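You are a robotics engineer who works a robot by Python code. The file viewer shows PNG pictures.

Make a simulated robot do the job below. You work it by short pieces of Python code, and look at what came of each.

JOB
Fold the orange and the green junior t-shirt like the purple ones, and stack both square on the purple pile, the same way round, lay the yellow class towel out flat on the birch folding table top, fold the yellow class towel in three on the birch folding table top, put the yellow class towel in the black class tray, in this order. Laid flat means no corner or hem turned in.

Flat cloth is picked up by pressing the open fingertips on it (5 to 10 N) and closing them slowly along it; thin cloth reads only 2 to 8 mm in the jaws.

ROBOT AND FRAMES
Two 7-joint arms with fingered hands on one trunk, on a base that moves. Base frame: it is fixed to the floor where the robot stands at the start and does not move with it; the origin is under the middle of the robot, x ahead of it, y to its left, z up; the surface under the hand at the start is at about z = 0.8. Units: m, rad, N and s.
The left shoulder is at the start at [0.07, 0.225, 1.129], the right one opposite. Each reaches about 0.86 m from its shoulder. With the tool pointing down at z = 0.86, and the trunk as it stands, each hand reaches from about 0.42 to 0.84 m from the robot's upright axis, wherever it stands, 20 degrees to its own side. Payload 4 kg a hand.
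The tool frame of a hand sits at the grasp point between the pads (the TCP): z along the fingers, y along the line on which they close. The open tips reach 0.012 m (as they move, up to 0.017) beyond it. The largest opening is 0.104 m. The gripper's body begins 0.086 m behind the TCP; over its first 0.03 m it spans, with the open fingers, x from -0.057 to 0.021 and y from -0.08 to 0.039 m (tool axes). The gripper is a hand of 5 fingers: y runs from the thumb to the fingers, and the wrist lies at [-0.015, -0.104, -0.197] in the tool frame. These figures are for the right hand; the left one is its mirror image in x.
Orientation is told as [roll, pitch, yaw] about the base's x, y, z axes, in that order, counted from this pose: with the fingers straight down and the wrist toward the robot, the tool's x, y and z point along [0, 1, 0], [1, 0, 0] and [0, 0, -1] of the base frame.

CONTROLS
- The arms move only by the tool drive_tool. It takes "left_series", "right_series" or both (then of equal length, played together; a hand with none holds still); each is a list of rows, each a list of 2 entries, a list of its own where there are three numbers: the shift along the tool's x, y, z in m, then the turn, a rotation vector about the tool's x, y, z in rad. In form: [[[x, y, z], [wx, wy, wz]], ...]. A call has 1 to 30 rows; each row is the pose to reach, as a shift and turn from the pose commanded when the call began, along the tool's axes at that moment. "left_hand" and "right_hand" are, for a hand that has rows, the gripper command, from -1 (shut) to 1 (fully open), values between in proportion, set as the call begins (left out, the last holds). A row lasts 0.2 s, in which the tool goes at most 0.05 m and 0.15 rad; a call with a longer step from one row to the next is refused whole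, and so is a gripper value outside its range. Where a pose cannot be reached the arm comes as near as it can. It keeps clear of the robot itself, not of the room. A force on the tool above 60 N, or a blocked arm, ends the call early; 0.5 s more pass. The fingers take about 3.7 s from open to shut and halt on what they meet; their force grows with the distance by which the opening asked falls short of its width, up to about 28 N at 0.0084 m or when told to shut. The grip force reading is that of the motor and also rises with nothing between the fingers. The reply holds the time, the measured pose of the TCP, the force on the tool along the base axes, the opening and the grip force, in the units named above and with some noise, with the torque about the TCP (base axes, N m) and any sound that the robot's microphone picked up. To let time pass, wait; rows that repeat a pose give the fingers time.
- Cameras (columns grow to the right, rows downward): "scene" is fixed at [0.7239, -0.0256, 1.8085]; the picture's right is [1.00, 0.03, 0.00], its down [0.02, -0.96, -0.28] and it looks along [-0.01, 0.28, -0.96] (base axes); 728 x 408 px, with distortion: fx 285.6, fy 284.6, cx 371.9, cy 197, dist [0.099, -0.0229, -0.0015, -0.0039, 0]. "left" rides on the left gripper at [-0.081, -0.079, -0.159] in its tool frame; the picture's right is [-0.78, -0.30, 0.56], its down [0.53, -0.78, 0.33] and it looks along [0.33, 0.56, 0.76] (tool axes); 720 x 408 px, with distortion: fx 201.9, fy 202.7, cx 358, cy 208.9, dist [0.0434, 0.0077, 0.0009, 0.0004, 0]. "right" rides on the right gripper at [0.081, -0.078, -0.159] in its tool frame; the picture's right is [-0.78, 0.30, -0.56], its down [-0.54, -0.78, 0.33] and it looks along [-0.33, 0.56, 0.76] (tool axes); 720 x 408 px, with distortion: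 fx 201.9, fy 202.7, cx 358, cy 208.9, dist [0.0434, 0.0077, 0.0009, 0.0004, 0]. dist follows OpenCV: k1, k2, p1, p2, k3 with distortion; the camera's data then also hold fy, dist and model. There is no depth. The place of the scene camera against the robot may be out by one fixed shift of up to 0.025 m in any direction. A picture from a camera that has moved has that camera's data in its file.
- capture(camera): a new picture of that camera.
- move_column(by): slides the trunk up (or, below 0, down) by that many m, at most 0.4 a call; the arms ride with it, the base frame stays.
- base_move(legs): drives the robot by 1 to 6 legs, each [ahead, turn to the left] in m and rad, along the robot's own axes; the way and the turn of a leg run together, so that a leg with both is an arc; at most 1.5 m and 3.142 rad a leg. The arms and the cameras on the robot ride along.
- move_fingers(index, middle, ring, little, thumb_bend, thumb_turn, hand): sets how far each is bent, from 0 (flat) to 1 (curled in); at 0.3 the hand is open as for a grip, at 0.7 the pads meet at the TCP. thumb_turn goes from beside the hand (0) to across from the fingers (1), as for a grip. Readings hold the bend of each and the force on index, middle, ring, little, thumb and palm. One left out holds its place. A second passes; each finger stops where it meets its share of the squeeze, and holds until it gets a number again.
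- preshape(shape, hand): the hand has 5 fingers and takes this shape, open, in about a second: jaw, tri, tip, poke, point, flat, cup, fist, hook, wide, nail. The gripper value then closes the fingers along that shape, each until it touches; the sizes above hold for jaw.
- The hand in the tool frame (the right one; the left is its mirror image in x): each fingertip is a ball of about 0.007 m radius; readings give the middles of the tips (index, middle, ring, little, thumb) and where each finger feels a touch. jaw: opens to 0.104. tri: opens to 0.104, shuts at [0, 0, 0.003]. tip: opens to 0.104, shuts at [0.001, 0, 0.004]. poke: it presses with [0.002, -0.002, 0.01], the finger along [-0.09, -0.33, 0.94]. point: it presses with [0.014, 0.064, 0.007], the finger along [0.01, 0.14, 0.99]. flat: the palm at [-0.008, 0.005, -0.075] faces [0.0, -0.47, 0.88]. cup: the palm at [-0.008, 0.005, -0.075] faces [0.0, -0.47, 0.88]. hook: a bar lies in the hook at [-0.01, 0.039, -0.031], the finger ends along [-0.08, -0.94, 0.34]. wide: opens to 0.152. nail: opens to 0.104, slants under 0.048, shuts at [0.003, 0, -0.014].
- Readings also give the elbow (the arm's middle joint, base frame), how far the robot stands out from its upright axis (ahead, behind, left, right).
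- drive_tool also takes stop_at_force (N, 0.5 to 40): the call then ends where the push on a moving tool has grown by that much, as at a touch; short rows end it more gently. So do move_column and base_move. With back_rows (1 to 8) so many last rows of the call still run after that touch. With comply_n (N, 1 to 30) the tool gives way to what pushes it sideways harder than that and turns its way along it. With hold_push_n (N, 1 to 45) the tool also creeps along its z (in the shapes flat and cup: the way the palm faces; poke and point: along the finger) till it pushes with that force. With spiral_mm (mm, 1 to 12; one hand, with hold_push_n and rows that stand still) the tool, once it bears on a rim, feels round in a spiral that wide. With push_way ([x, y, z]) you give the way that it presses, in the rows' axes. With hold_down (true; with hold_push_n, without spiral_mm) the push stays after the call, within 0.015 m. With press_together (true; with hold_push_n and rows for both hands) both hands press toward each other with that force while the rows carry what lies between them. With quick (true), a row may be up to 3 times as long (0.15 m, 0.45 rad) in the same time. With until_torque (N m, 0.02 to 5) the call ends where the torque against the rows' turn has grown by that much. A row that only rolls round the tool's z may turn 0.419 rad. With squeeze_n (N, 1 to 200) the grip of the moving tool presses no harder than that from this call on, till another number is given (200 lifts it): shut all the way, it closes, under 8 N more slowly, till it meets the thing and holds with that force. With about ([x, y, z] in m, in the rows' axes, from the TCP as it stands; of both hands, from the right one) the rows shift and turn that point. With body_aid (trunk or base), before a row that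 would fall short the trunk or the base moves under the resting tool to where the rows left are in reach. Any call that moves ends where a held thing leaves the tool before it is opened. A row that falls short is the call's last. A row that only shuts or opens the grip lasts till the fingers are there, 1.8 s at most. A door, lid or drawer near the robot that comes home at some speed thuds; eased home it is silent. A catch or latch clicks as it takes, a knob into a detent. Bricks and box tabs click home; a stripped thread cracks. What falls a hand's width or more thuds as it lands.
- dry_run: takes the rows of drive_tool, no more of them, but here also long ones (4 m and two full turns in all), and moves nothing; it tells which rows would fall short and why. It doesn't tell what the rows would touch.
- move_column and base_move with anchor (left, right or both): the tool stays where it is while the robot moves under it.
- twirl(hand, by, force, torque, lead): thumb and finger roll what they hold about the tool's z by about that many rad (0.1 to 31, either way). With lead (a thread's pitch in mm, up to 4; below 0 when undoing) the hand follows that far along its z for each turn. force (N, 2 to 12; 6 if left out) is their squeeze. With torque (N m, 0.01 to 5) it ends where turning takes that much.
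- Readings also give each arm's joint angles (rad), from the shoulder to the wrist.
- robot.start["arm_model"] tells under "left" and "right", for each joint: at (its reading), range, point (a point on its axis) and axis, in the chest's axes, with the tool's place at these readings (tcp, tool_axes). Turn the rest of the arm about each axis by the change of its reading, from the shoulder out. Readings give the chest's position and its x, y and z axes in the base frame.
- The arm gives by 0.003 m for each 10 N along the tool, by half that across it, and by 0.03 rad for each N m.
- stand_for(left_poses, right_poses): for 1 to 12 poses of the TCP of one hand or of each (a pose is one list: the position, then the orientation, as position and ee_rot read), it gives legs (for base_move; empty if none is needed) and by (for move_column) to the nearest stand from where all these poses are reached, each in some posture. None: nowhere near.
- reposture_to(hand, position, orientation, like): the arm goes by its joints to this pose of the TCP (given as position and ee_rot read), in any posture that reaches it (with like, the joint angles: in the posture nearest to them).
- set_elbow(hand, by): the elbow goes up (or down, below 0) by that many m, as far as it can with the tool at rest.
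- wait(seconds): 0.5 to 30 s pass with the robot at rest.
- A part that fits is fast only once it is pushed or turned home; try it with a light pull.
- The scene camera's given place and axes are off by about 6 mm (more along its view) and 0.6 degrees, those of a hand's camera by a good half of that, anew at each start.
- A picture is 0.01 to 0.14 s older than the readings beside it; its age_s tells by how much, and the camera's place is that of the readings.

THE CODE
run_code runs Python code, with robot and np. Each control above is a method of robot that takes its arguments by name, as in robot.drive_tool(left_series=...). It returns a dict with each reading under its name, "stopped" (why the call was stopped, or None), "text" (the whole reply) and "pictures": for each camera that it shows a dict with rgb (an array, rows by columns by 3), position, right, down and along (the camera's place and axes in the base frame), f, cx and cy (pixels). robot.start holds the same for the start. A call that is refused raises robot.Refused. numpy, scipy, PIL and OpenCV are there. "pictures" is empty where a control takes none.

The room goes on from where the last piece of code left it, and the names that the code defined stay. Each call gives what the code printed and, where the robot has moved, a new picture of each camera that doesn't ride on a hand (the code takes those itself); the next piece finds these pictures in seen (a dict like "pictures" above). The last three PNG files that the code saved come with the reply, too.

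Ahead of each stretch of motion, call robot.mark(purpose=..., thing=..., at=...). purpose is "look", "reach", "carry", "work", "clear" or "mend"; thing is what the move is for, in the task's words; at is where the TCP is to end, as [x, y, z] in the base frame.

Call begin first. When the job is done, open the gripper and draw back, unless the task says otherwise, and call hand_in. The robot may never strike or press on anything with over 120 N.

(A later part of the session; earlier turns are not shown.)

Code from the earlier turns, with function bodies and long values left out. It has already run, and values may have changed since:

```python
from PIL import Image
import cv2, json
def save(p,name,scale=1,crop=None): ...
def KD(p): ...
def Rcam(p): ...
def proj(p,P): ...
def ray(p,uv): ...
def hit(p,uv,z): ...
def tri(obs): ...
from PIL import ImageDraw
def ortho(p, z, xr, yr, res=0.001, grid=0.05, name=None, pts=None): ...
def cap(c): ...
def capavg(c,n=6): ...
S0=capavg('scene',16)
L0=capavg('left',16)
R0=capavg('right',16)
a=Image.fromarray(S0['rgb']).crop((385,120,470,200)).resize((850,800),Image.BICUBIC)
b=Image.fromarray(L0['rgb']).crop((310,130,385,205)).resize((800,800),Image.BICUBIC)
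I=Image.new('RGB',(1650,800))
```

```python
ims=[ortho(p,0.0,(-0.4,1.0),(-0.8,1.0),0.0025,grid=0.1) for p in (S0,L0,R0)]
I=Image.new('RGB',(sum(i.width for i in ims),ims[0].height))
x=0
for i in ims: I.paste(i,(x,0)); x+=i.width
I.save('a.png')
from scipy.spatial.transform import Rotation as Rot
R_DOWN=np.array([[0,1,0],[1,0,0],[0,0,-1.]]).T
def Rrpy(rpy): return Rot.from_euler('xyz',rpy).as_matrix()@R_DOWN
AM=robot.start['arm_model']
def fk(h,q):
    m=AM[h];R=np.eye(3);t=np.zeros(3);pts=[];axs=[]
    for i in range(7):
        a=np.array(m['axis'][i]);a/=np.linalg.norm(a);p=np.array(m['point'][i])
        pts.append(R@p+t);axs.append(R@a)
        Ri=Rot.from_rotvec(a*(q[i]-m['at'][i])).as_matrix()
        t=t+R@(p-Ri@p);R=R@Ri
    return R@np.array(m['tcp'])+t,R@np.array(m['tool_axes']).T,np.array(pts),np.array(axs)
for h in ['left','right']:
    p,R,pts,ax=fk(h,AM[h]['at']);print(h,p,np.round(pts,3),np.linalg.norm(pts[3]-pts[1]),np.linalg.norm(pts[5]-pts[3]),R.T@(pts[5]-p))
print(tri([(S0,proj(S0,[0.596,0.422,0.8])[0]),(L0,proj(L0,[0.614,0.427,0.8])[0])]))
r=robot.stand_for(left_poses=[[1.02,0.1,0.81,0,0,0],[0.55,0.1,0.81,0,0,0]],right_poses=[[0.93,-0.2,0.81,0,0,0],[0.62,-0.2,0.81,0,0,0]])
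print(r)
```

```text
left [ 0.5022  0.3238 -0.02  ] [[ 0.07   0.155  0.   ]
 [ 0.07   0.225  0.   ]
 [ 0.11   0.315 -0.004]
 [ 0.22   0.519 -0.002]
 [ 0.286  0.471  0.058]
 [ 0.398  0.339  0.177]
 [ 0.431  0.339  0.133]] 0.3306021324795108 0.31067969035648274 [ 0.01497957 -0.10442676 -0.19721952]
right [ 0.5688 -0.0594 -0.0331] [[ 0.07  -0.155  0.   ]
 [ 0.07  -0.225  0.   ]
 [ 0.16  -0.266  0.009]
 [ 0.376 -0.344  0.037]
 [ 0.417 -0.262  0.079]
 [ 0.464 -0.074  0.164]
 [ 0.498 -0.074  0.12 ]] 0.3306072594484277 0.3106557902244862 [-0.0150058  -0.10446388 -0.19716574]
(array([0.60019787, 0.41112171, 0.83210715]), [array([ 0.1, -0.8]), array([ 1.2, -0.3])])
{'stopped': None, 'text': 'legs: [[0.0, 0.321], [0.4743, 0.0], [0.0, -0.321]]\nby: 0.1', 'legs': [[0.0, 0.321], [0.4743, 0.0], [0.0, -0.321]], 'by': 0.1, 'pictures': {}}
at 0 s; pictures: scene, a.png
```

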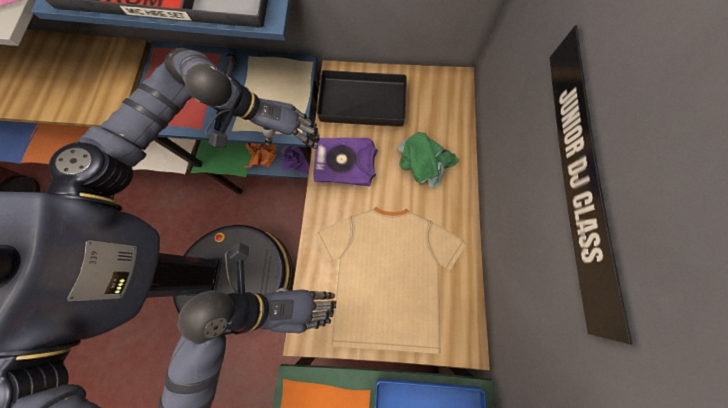

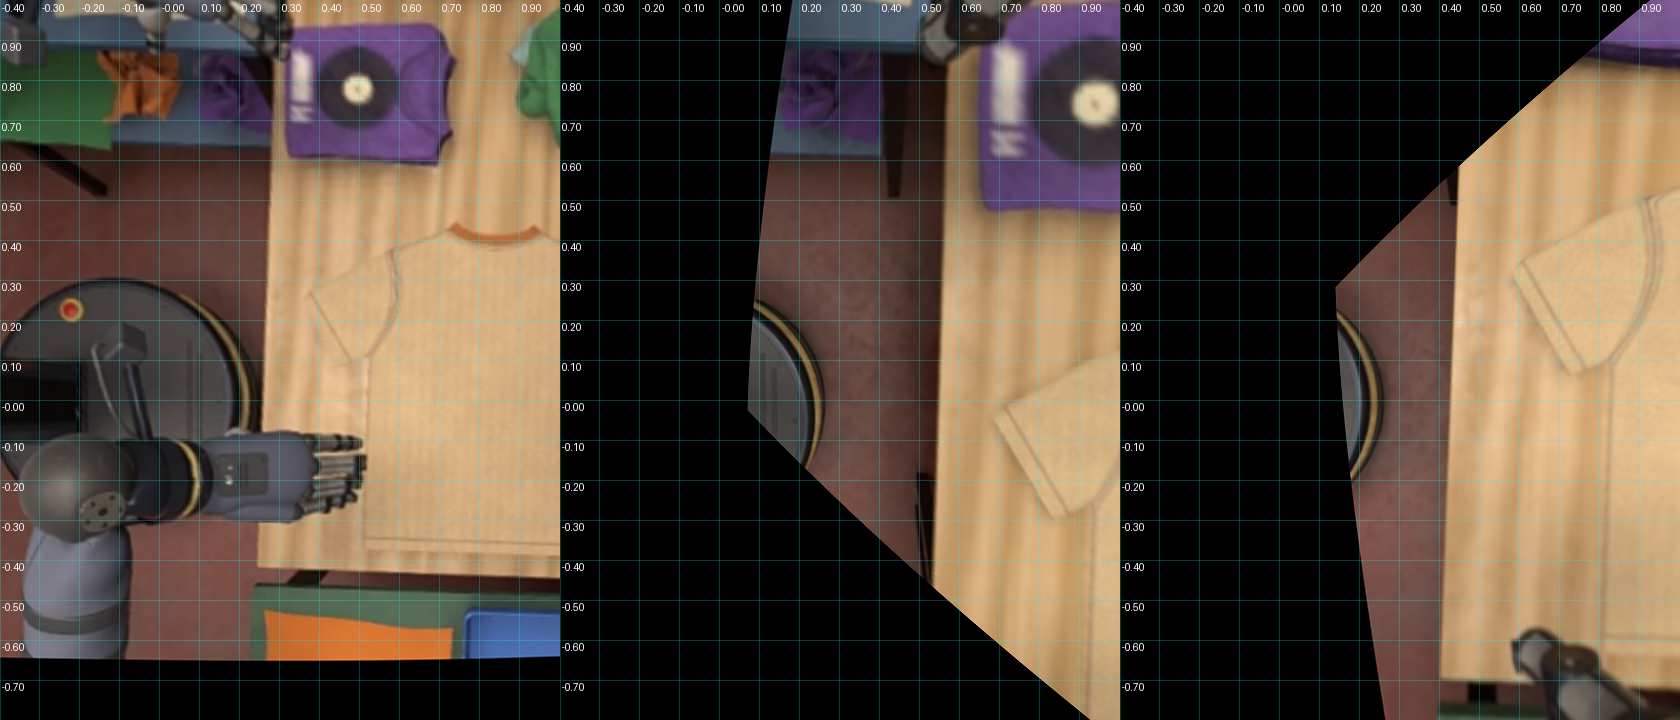

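```python
from scipy.spatial.transform import Slerp
ST=dict(robot.start)
def upd(r):
    for k,v in r.items():
        if k not in('pictures','text'): ST[k]=v
    return r
def pose(h): return np.array(ST[h+'_position'],float),Rrpy(ST[h+'_ee_rot'])
def rpy(R): return Rot.from_matrix(R@R_DOWN.T).as_euler('xyz')
def Rz(a): return Rot.from_euler('z',a,degrees=True).as_matrix()
def Rx(a): return Rot.from_euler('x',a,degrees=True).as_matrix()
def Ry(a): return Rot.from_euler('y',a,degrees=True).as_matrix()
def ori(yaw=0,pitch=0,roll=0):
    # yaw about z; pitch>0: fingers point away from the wrist side (forward); roll about the closing axis
    return Rz(yaw)@Ry(-pitch)@Rx(roll)@R_DOWN
def rows_of(h,poses,shift=np.zeros(3)):
    p0,R0=pose(h)
    return [[(R0.T@(np.array(p)+shift-p0)).tolist(),Rot.from_matrix(R0.T@R).as_rotvec().tolist()] for p,R in poses]
from scipy.interpolate import PchipInterpolator
def plan(way,v=0.04,w=0.12,ease=True,nmin=2):
    # way: {hand:[(p,R),...]} same count; smooth path through them from the present pose
    hs=list(way);n=len(way[hs[0]])
    W={h:[pose(h)]+[(np.array(p,float),R) for p,R in way[h]] for h in hs}
    seg=np.array([max(max(np.linalg.norm(W[h][i+1][0]-W[h][i][0])/v,Rot.from_matrix(W[h][i][1].T@W[h][i+1][1]).magnitude()/w) for h in hs) for i in range(n)])+1e-3
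    T=np.r_[0,np.cumsum(seg)]
    N=max(nmin,int(np.ceil(T[-1]))+(2 if ease else 0))
    while True:
        sp=np.ones(N)
        if ease and N>=4: sp[0]=sp[-1]=0.35; sp[1]=sp[-2]=0.75
        t=np.minimum(np.cumsum(sp)/sp.sum()*T[-1],T[-1])
        out={};ok=True
        for h in hs:
            P=PchipInterpolator(T,np.array([a for a,b in W[h]]))(t)
            Rs=Slerp(T,Rot.from_matrix(np.array([b for a,b in W[h]])))(t).as_matrix()
            out[h]=list(zip(P,Rs))
            if np.linalg.norm(np.diff(np.vstack([W[h][0][0],P]),axis=0),axis=1).max()>0.049: ok=False
        if ok: return out
        N+=1
def brief(r):
    s='t=%.1f stop=%s'%(r['time_s'],r['stopped'])
    for h in('left','right'):
        s+='\n %s p=%s rpy=%s F=%s gap=%.4f gf=%.1f ff=%s el=%s'%(h[0],np.round(r[h+'_position'],4).tolist(),np.round(np.degrees(r[h+'_ee_rot']),1).tolist(),np.round(r[h+'_wrist_force'],1).tolist(),r[h+'_finger_gap'],r[h+'_finger_force'],r.get(h+'_finger forces'),r[h+'_elbow'])
    print(s)
def dry(path,shift=np.zeros(3)):
    kw={}
    for h in path:
        ps=path[h]
        if len(ps)>30: ps=[ps[i] for i in np.linspace(0,len(ps)-1,30).round().astype(int)]
        kw[h+'_series']=rows_of(h,ps,np.array(shift,float))
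    return robot.dry_run(**kw)['text']
def run(path,grip=None,quiet=False,**kw):
    n=len(next(iter(path.values())));k=int(np.ceil(n/30));m=int(np.ceil(n/k))
    for i in range(0,n,m):
        a={h+'_series':rows_of(h,path[h][i:i+m]) for h in path}
        if grip and i==0: a.update({h+'_hand':g for h,g in grip.items()})
        r=upd(robot.drive_tool(**a,**kw))
        if r['stopped']: break
    if not quiet: brief(r)
    return r
def go(way,grip=None,v=0.04,w=0.12,**kw): return run(plan(way,v,w),grip,**kw)
def G(gap): return float(np.clip(gap/0.104*2-1,-1,1))
# shirt frame
th=np.radians(-1.95);SO=np.array([0.7725,-0.2205]);SU=np.array([np.cos(th),np.sin(th)]);SV=np.array([-np.sin(th),np.cos(th)])
def sh(u,v,z): return np.r_[SO+u*SU+v*SV,z]
for bx in (0.12,0.18,0.24):
    s=np.array([-bx,0,0])
    L=[(sh(-0.225,0.32,0.95),ori(-2)),(sh(-0.225,0.32,0.81),ori(-2)),(sh(-0.09,0.32,0.93),ori(-2,-15)),(sh(0.04,0.32,0.83),ori(-2,-30))]
    Rr=[(sh(-0.145,0.03,0.95),ori(-2)),(sh(-0.145,0.03,0.81),ori(-2)),(sh(-0.09,0.03,0.86),ori(-2,-15)),(sh(-0.04,0.03,0.83),ori(-2,-30))]
    print(bx,dry({'left':L,'right':Rr},s))
    L=[(sh(0.225,0.32,0.95),ori(-2)),(sh(0.225,0.32,0.81),ori(-2))]
    Rr=[(sh(0.145,0.03,0.95),ori(-2)),(sh(0.145,0.03,0.81),ori(-2))]
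    print(bx,'far',dry({'left':L,'right':Rr},s))
```

```text
0.12 left hand would fall short: row 4 (row 4: joint 4 at its end (1 is at the shoulder); short by 0.012 m and 0.017 rad; no clear posture reaches the last pose from here; it does with the base 0.1 m ahead and 0.0 to the left; it does with the tool turned by [0.314, -0.384, -0.192] rad about the base axes; with body_aid the robot looks for a place from which the rows are in reach)
left fingertips at the last pose, as now bent (base frame): [[0.752, 0.09, 0.799], [0.753, 0.107, 0.798], [0.756, 0.124, 0.801], [0.764, 0.139, 0.818], [0.651, 0.1, 0.858]]
right fingertips at the last pose, as now bent (base frame): [[0.662, -0.185, 0.798], [0.662, -0.202, 0.797], [0.663, -0.219, 0.801], [0.671, -0.234, 0.818], [0.561, -0.187, 0.858]]
0.12 far left hand would fall short: row 1, 2 (row 1: the arm is stretched; short by 0.097 m and 0.0 rad; no clear posture reaches the last pose from here; it does with the base 0.2 m ahead and 0.0 to the left; with body_aid the robot looks for a place from which the rows are in reach)
left fingertips at the last pose, as now bent (base frame): [[0.946, 0.083, 0.808], [0.948, 0.1, 0.807], [0.949, 0.117, 0.811], [0.947, 0.132, 0.83], [0.829, 0.094, 0.809]]
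right fingertips at the last pose, as now bent (base frame): [[0.856, -0.191, 0.807], [0.857, -0.208, 0.806], [0.856, -0.225, 0.81], [0.854, -0.24, 0.829], [0.739, -0.193, 0.808]]
0.18 left hand would fall short: row 1, 2 (row 1: joint 4 at its end (1 is at the shoulder); short by 0.038 m and 0.0 rad; another posture of the arm reaches the last pose; with body_aid the robot looks for a place from which the rows are in reach)
left fingertips at the last pose, as now bent (base frame): [[0.692, 0.09, 0.799], [0.693, 0.107, 0.798], [0.696, 0.124, 0.8], [0.704, 0.139, 0.818], [0.591, 0.1, 0.858]]
right fingertips at the last pose, as now bent (base frame): [[0.602, -0.185, 0.799], [0.602, -0.202, 0.797], [0.603, -0.219, 0.801], [0.611, -0.234, 0.818], [0.501, -0.187, 0.858]]
0.18 far left hand would fall short: row 1, 2 (row 1: the arm is stretched; short by 0.029 m and 0.0 rad; no clear posture reaches the last pose from here; it does with the base 0.1 m ahead and 0.0 to the left; with body_aid the robot looks for a place from which the rows are in reach)
left fingertips at the last pose, as now bent (base frame): [[0.886, 0.083, 0.808], [0.888, 0.1, 0.807], [0.889, 0.117, 0.811], [0.887, 0.132, 0.83], [0.769, 0.093, 0.809]]
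right fingertips at the last pose, as now bent (base frame): [[0.796, -0.191, 0.807], [0.797, -0.208, 0.806], [0.796, -0.225, 0.81], [0.794, -0.24, 0.829], [0.679, -0.193, 0.808]]
0.24 left hand would fall short: row 1, 2, 3 (row 1: joint 4 at its end (1 is at the shoulder); short by 0.135 m and 0.017 rad; another posture of the arm reaches the last pose; with body_aid the robot looks for a place from which the rows are in reach)
right hand would fall short: row 1, 2 (row 1: joint 4 at its end (1 is at the shoulder); short by 0.026 m and 0.0 rad; another posture of the arm reaches the last pose; with body_aid the robot looks for a place from which the rows are in reach)
left fingertips at the last pose, as now bent (base frame): [[0.632, 0.09, 0.799], [0.633, 0.107, 0.797], [0.636, 0.124, 0.8], [0.644, 0.139, 0.818], [0.531, 0.1, 0.858]]
right fingertips at the last pose, as now bent (base frame): [[0.542, -0.185, 0.799], [0.542, -0.202, 0.797], [0.543, -0.219, 0.801], [0.551, -0.234, 0.818], [0.441, -0.187, 0.858]]
0.24 far every row is in reach
left fingertips at the last pose, as now bent (base frame): [[0.826, 0.083, 0.808], [0.828, 0.1, 0.807], [0.829, 0.117, 0.811], [0.827, 0.132, 0.83], [0.709, 0.093, 0.808]]
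right fingertips at the last pose, as now bent (base frame): [[0.736, -0.191, 0.807], [0.737, -0.208, 0.806], [0.736, -0.225, 0.81], [0.734, -0.24, 0.829], [0.619, -0.193, 0.808]]
at 0 s; pictures: scene
```

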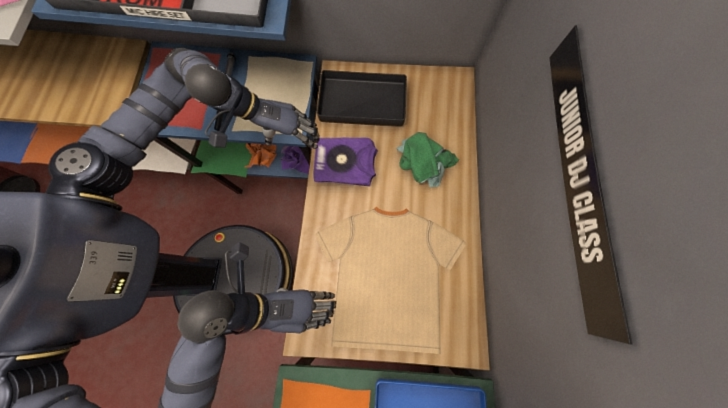

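```python
pL=sh(-0.225,0.333,0.835);pR=sh(-0.139,0.035,0.835)
robot.mark(purpose='reach',thing='orange junior t-shirt',at=pL.tolist())
r=upd(robot.base_move(legs=[[0.12,0]]));brief(r);print(r['robot x, y, heading'])
S1=capavg('scene',4);L1=capavg('left',4);R1=capavg('right',4)
path=plan({'left':[(pL+[0.01,0.03,0.09],ori(-2)),(pL,ori(-2))],'right':[(pR+[0,0.01,0.09],ori(-2)),(pR,ori(-2))]})
t=dry(path);print(t)
if 'every row' in t:
    run(path,{'left':G(0.04),'right':G(0.04)})
    print(ST['left_fingertips'],ST['right_fingertips'],ST['chest position'])
L2=capavg('left',4);R2=capavg('right',4)
def pair(a,b,name,s=1.2):
    I=Image.fromarray(np.hstack([a['rgb'],b['rgb']]));I.resize((int(I.width*s),int(I.height*s)),Image.LANCZOS).save(name)
pair(L1,R1,'a.png');save(L2,'b.png',2);save(R2,'c.png',2)
```

```text
t=1.9 stop=None
 l p=[0.6231, 0.3241, 1.109] rpy=[0.0, 0.0, 0.1] F=[-0.8, 1.1, 0.1] gap=0.1037 gf=0.1 ff=[0.0, 0.0, 0.0, 0.1, 0.0, 0.0] el=[0.342, 0.519, 1.126]
 r p=[0.6897, -0.0592, 1.096] rpy=[0.0, 0.0, 0.0] F=[0.0, 0.9, 0.0] gap=0.1037 gf=0.0 ff=[0.0, 0.1, 0.0, 0.1, 0.1, 0.0] el=[0.498, -0.344, 1.166]
[0.1249, -0.0014, 0.002]
every row is in reach
left fingertips at the last pose, as now bent (base frame): [[0.617, 0.112, 0.832], [0.619, 0.129, 0.831], [0.62, 0.146, 0.835], [0.618, 0.161, 0.854], [0.5, 0.122, 0.833]]
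right fingertips at the last pose, as now bent (base frame): [[0.693, -0.177, 0.832], [0.694, -0.194, 0.831], [0.693, -0.211, 0.835], [0.691, -0.226, 0.854], [0.576, -0.179, 0.833]]
t=4.4 stop=None
 l p=[0.56, 0.1196, 0.8346] rpy=[0.2, -0.1, -2.1] F=[1.0, 1.0, 1.3] gap=0.0395 gf=0.0 ff=[0.1, 0.1, 0.0, 0.1, 0.0, 0.1] el=[0.402, 0.442, 0.994]
 r p=[0.635, -0.1807, 0.834] rpy=[0.0, 0.2, -2.1] F=[0.1, 0.0, 1.2] gap=0.0387 gf=0.1 ff=[0.0, 0.1, 0.0, 0.0, 0.0, 0.1] el=[0.394, -0.471, 1.04]
[[-0.006, 0.027, 0.0031], [0.0108, 0.0265, 0.0038], [0.0269, 0.0283, 0.0], [0.042, 0.0302, -0.0126], [-0.0004, -0.0281, 0.0028]] [[0.0064, 0.0265, 0.0042], [-0.0107, 0.0266, 0.0047], [-0.0274, 0.0279, -0.0001], [-0.0418, 0.0306, -0.0125], [-0.0011, -0.0282, 0.0033]] [0.1216, -0.0001, 1.1291]
at 4 s; pictures: scene, a.png, b.png, c.png
```

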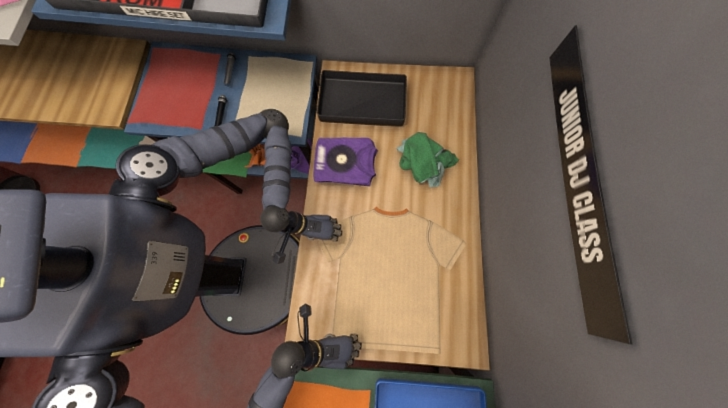

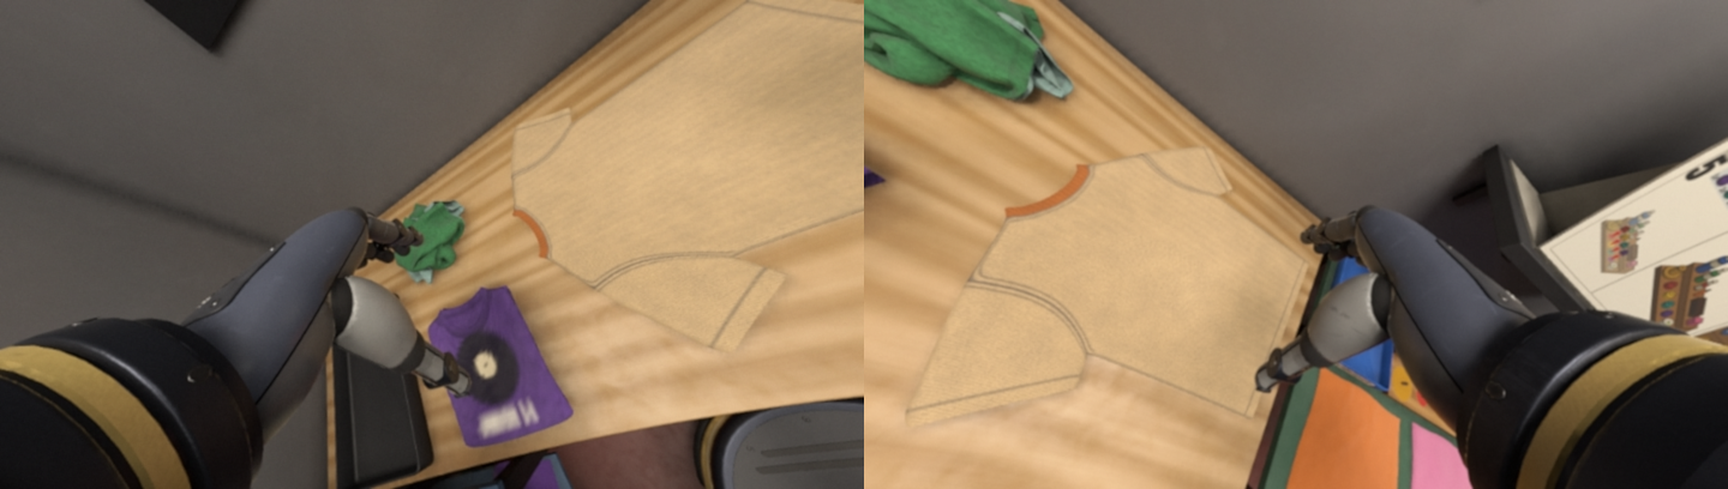

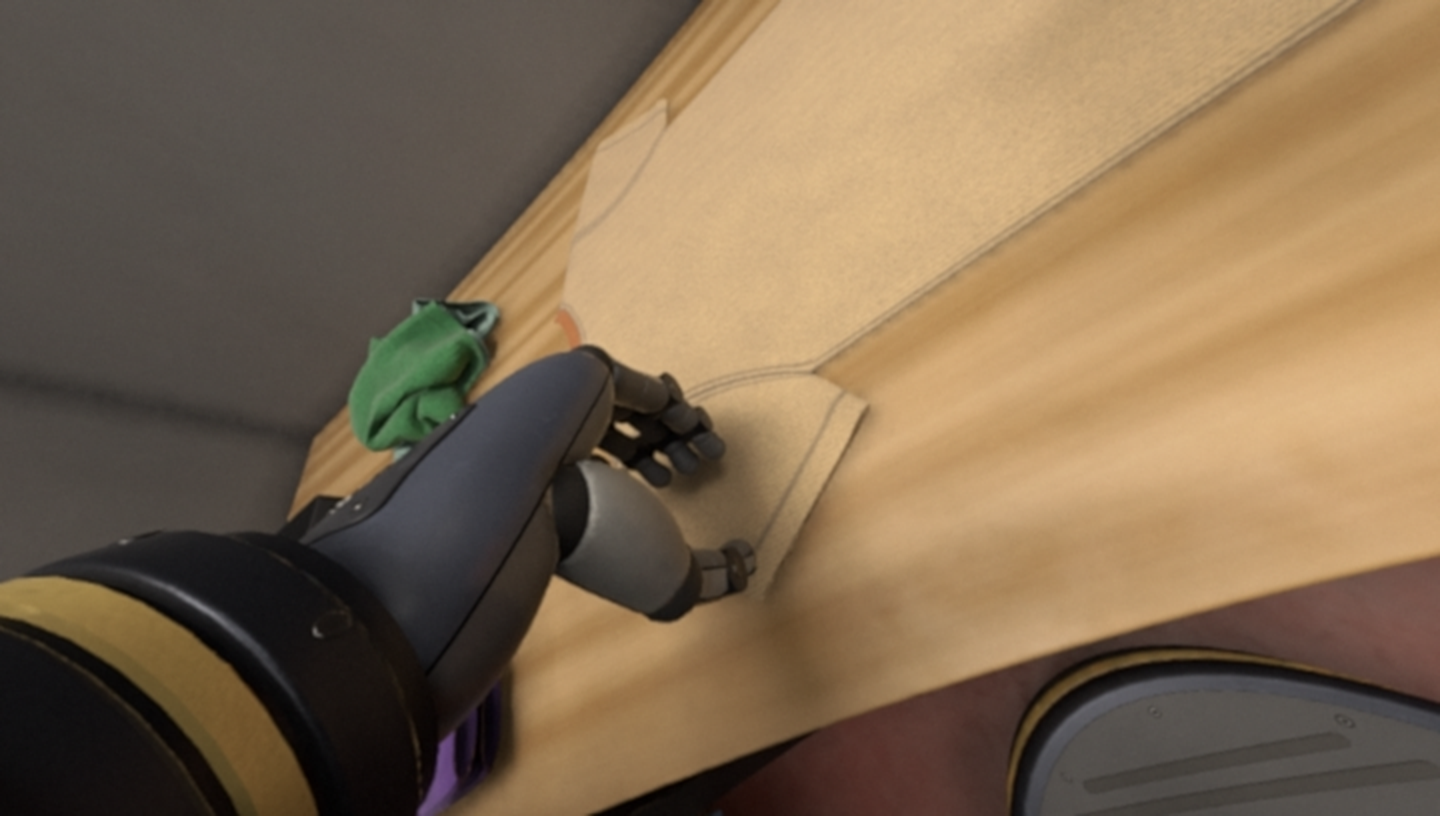

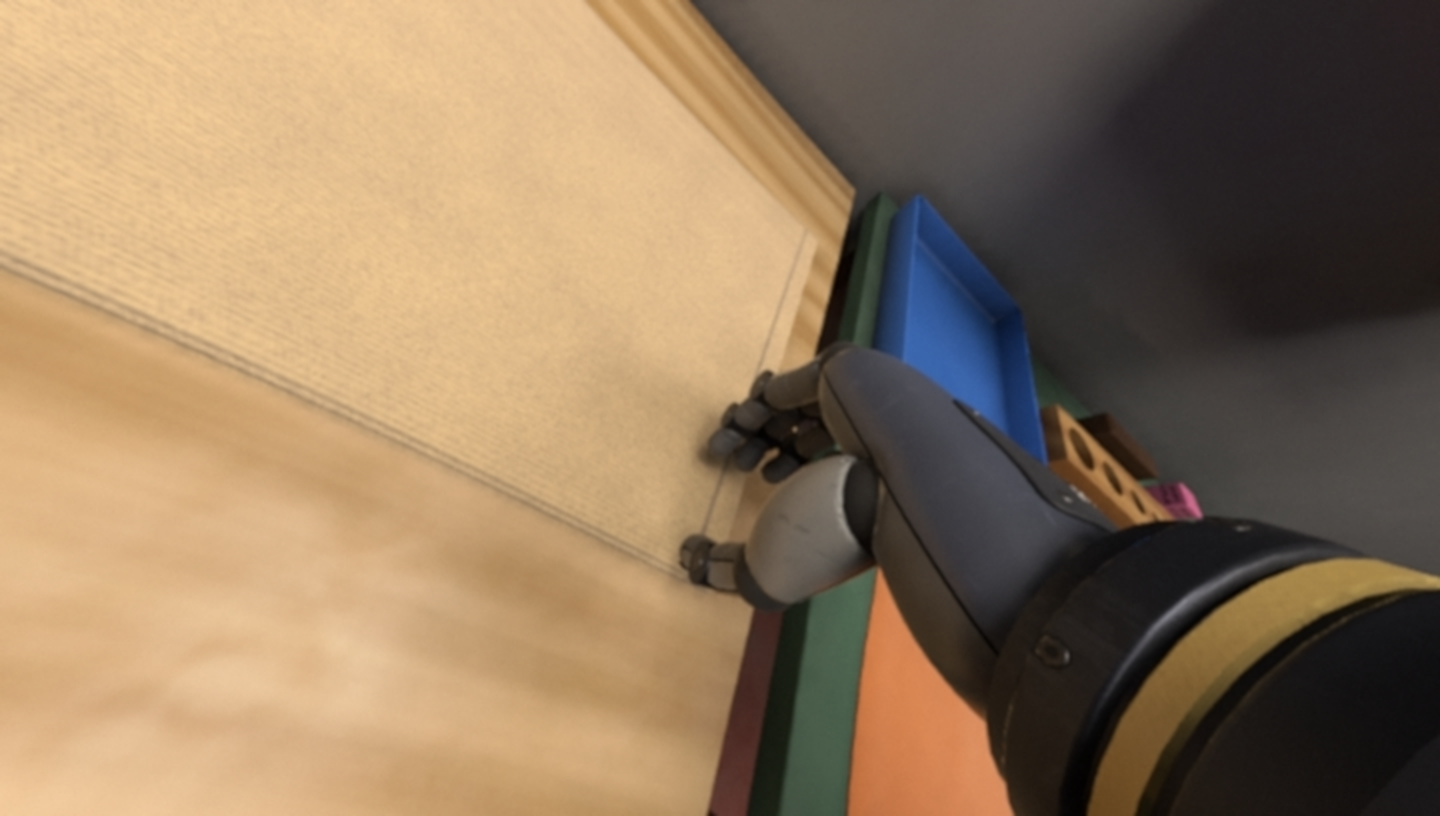

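```python
def tips(h):
    p,R=pose(h);return p+np.array(ST[h+'_fingertips'])@R.T
def side(ims,name):
    I=Image.new('RGB',(sum(i.width for i in ims),max(i.height for i in ims)));x=0
    for i in ims: I.paste(i,(x,0)); x+=i.width
    I.save(name)
side([ortho(L2,0.802,(0.47,0.72),(-0.02,0.23),0.0004,pts=tips('left')),ortho(R2,0.802,(0.52,0.77),(-0.28,-0.03),0.0004,pts=tips('right'))],'a.png')
```

```text
at 4 s; pictures: a.png
```

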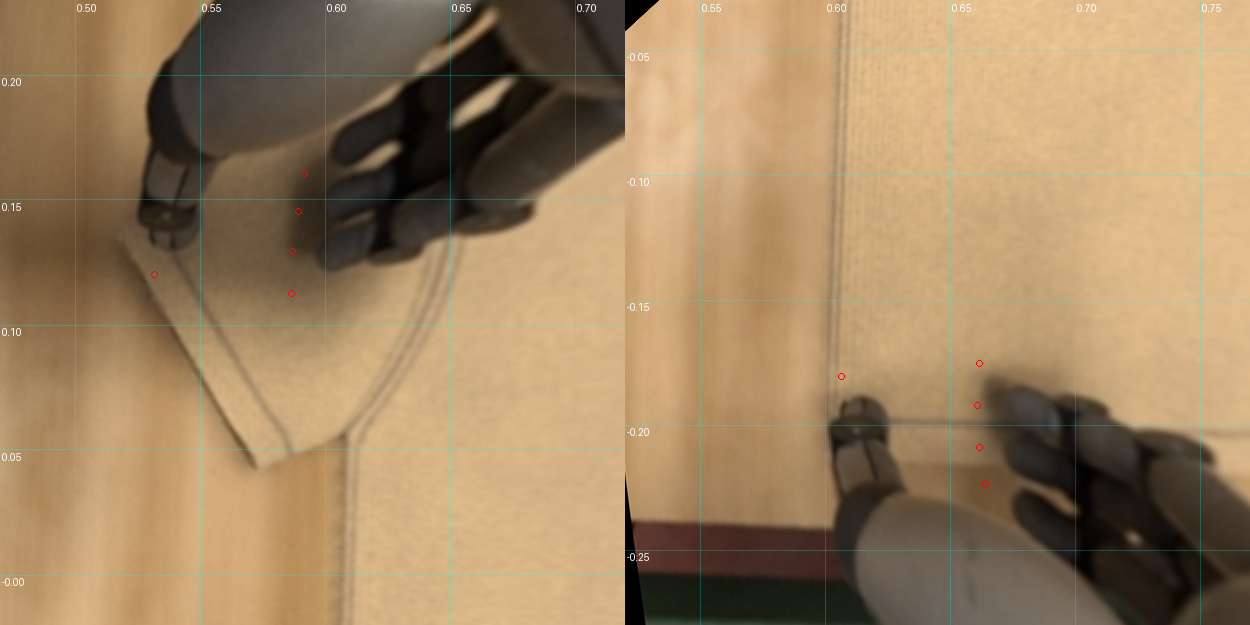

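```python
def still(n): return [[[0,0,0],[0,0,0]] for i in range(n)]
go({'left':[(sh(-0.226,0.333,0.819),ori(-2))],'right':[(sh(-0.141,0.033,0.819),ori(-2))]},quiet=True)
r=upd(robot.drive_tool(left_series=still(4),right_series=still(4),hold_push_n=7));brief(r);print(r['text'][:600])
print(tips('left'),tips('right'))
rows=[[[0,0.02*min(1,(i+1)/7),0],[0,0,0]] for i in range(10)]
r=upd(robot.drive_tool(left_series=rows,right_series=rows,left_hand=-1,right_hand=-1,hold_push_n=7));brief(r)
print(tips('left'),tips('right'))
L=capavg('left',3);R=capavg('right',3);save(L,'b.png',2);save(R,'c.png',2)
```

```text
t=6.7 stop=None
 l p=[0.5575, 0.12, 0.813] rpy=[-0.1, -0.2, -1.8] F=[0.4, 2.2, 6.9] gap=0.0403 gf=0.1 ff=[0.0, 0.1, 0.0, 0.0, 0.0, 0.0] el=[0.396, 0.443, 0.988]
 r p=[0.6329, -0.1824, 0.8129] rpy=[0.1, -0.5, -2.1] F=[0.2, -0.1, 5.7] gap=0.0393 gf=0.0 ff=[0.0, 0.0, 0.1, 0.0, 0.1, 0.1] el=[0.389, -0.471, 1.03]
time_s: 6.7
left_position: [0.5575, 0.12, 0.813]
left_ee_rot: [-0.002, -0.004, -0.031]
left_wrist_force: [0.4, 2.2, 6.9]
left_mean force: [0.46, 1.27, 3.2]
left_wrist_torque: [-0.21, -0.05, -0.06]
left_finger_gap: 0.0403
left_finger_force: 0.1
left_shape: jaw
left_bend: [0.55, 0.55, 0.55, 0.54, 0.54, 1.0]
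left_finger forces: [0.0, 0.1, 0.0, 0.0, 0.0, 0.0]
left_fingertips: [[-0.006, 0.027, 0.0031], [0.0108, 0.0265, 0.0038], [0.0269, 0.0283, 0.0], [0.042, 0.0302, -0.0126], [-0.0004, -0.0281, 0.0028]]
left_joint angles: [0.951, 0.78, -1.361, 2.292, 0.449, -1.552, 1.384]
left_elbow: [0.396, 0.443,
[[0.584313   0.11315946 0.81002003]
 [0.58433685 0.12996536 0.80928444]
 [0.58662016 0.14600986 0.8130594 ]
 [0.58893778 0.16107043 0.82563667]
 [0.52941235 0.1204652  0.81008843]] [[ 0.66055576 -0.17701075  0.80885958]
 [ 0.65912772 -0.19406877  0.8084182 ]
 [ 0.65976579 -0.2108134   0.81319629]
 [ 0.66181898 -0.22532405  0.82559127]
 [ 0.60470969 -0.18245063  0.80934414]]
t=9.3 stop=None
 l p=[0.5764, 0.1189, 0.8134] rpy=[-0.2, 0.1, -1.9] F=[0.1, 1.1, 6.0] gap=0.0000 gf=28.3 ff=[0.0, 0.0, 0.0, 0.0, 0.1, 0.0] el=[0.401, 0.4391, 0.99]
 r p=[0.6523, -0.1832, 0.813] rpy=[0.1, -0.6, -2.1] F=[-0.6, 0.7, 5.9] gap=0.0000 gf=28.7 ff=[0.0, 0.0, 0.0, 0.1, 0.0, 0.1] el=[0.396, -0.465, 1.03]
[[0.57946633 0.11198429 0.80981382]
 [0.57999519 0.13107535 0.80915673]
 [0.57658341 0.14570692 0.812821  ]
 [0.57899169 0.16027493 0.82597332]
 [0.56794945 0.12076843 0.80961222]] [[ 0.65658268 -0.17684509  0.80855323]
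 [ 0.65525771 -0.19350905  0.80931279]
 [ 0.65077895 -0.21076274  0.8130398 ]
 [ 0.65260106 -0.22596392  0.82473399]
 [ 0.64388428 -0.18418416  0.81031354]]
at 9 s; pictures: scene, b.png, c.png
```

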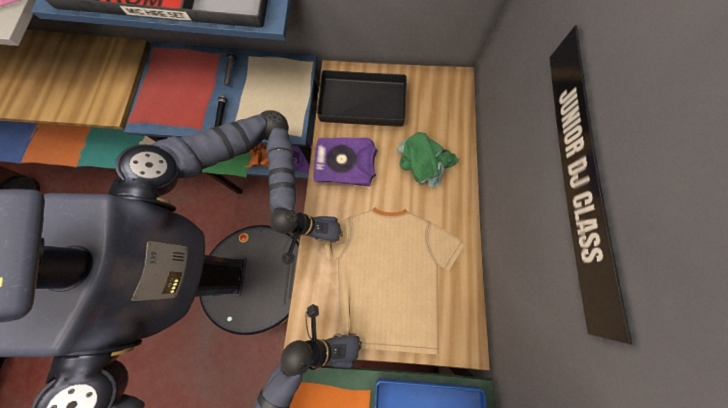

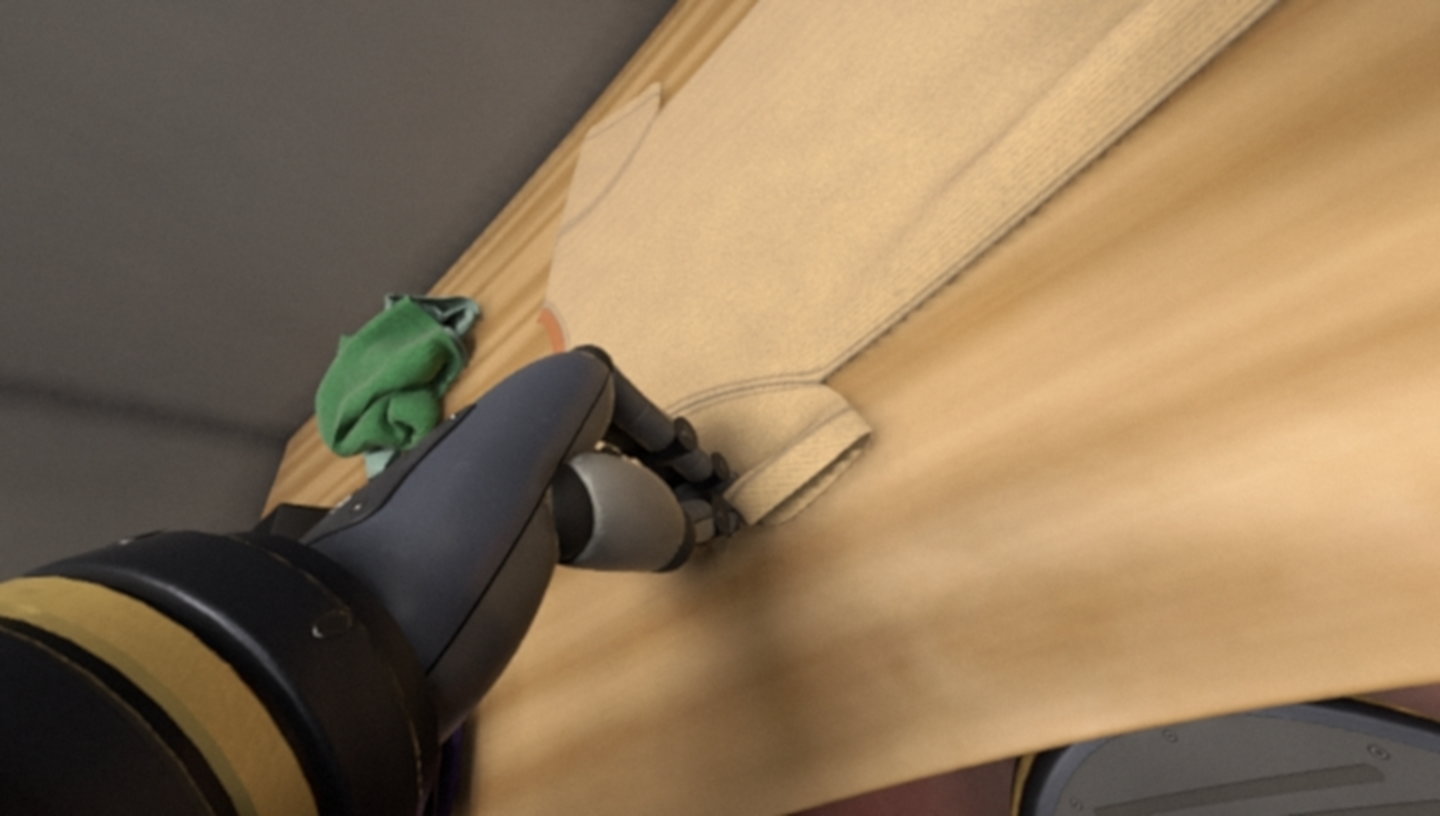

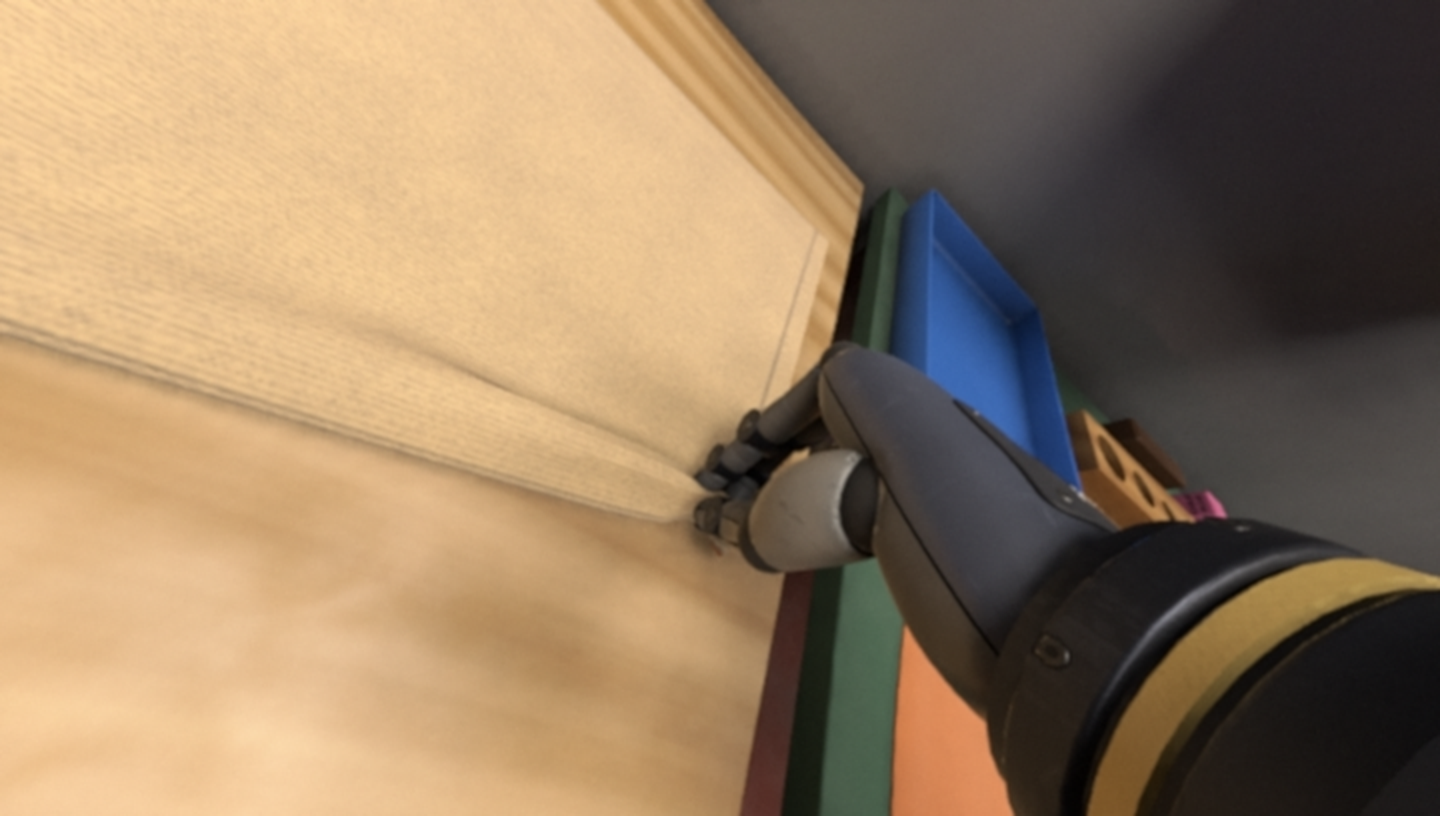

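```python
S=capavg('scene',4)
def O(p,name=None,z=0.803,xr=(0.44,1.12),yr=(-0.28,0.33),res=0.0007,pts=None): return ortho(p,z,xr,yr,res,name=name,pts=pts)
i0=O(S)
def uv_of(p): d=np.array(p[:2])-SO; return np.array([d@SU,d@SV])
print(uv_of(pose('left')[0]),uv_of(pose('right')[0]))
robot.mark(purpose='work',thing='orange junior t-shirt',at=sh(0.0,0.333,0.825).tolist())
go({'left':[(sh(-0.195,0.333,0.85),ori(-2)),(sh(-0.155,0.333,0.885),ori(-2)),(sh(-0.10,0.333,0.905),ori(-2))],
    'right':[(sh(-0.120,0.033,0.828),ori(-2)),(sh(-0.112,0.033,0.838),ori(-2)),(sh(-0.097,0.033,0.845),ori(-2))]},v=0.025)
S=capavg('scene',4);side([i0,O(S)],'a.png')
L=capavg('left',3);R=capavg('right',3);save(L,'b.png',2);save(R,'c.png',2)
```

```text
[-0.20753532  0.33253069] [-0.12139961  0.03318831]
t=11.6 stop=None
 l p=[0.685, 0.1166, 0.9014] rpy=[0.0, -0.1, -1.8] F=[0.3, 0.7, -0.6] gap=0.0000 gf=28.2 ff=[0.0, 0.0, 0.1, 0.0, 0.0, 0.0] el=[0.449, 0.409, 1.035]
 r p=[0.6771, -0.1839, 0.8411] rpy=[0.0, 0.6, -1.6] F=[-0.4, 1.1, 0.1] gap=0.0000 gf=28.1 ff=[0.1, 0.0, 0.0, 0.1, 0.1, 0.1] el=[0.409, -0.459, 1.044]
at 14 s; pictures: scene, a.png, b.png, c.png
```

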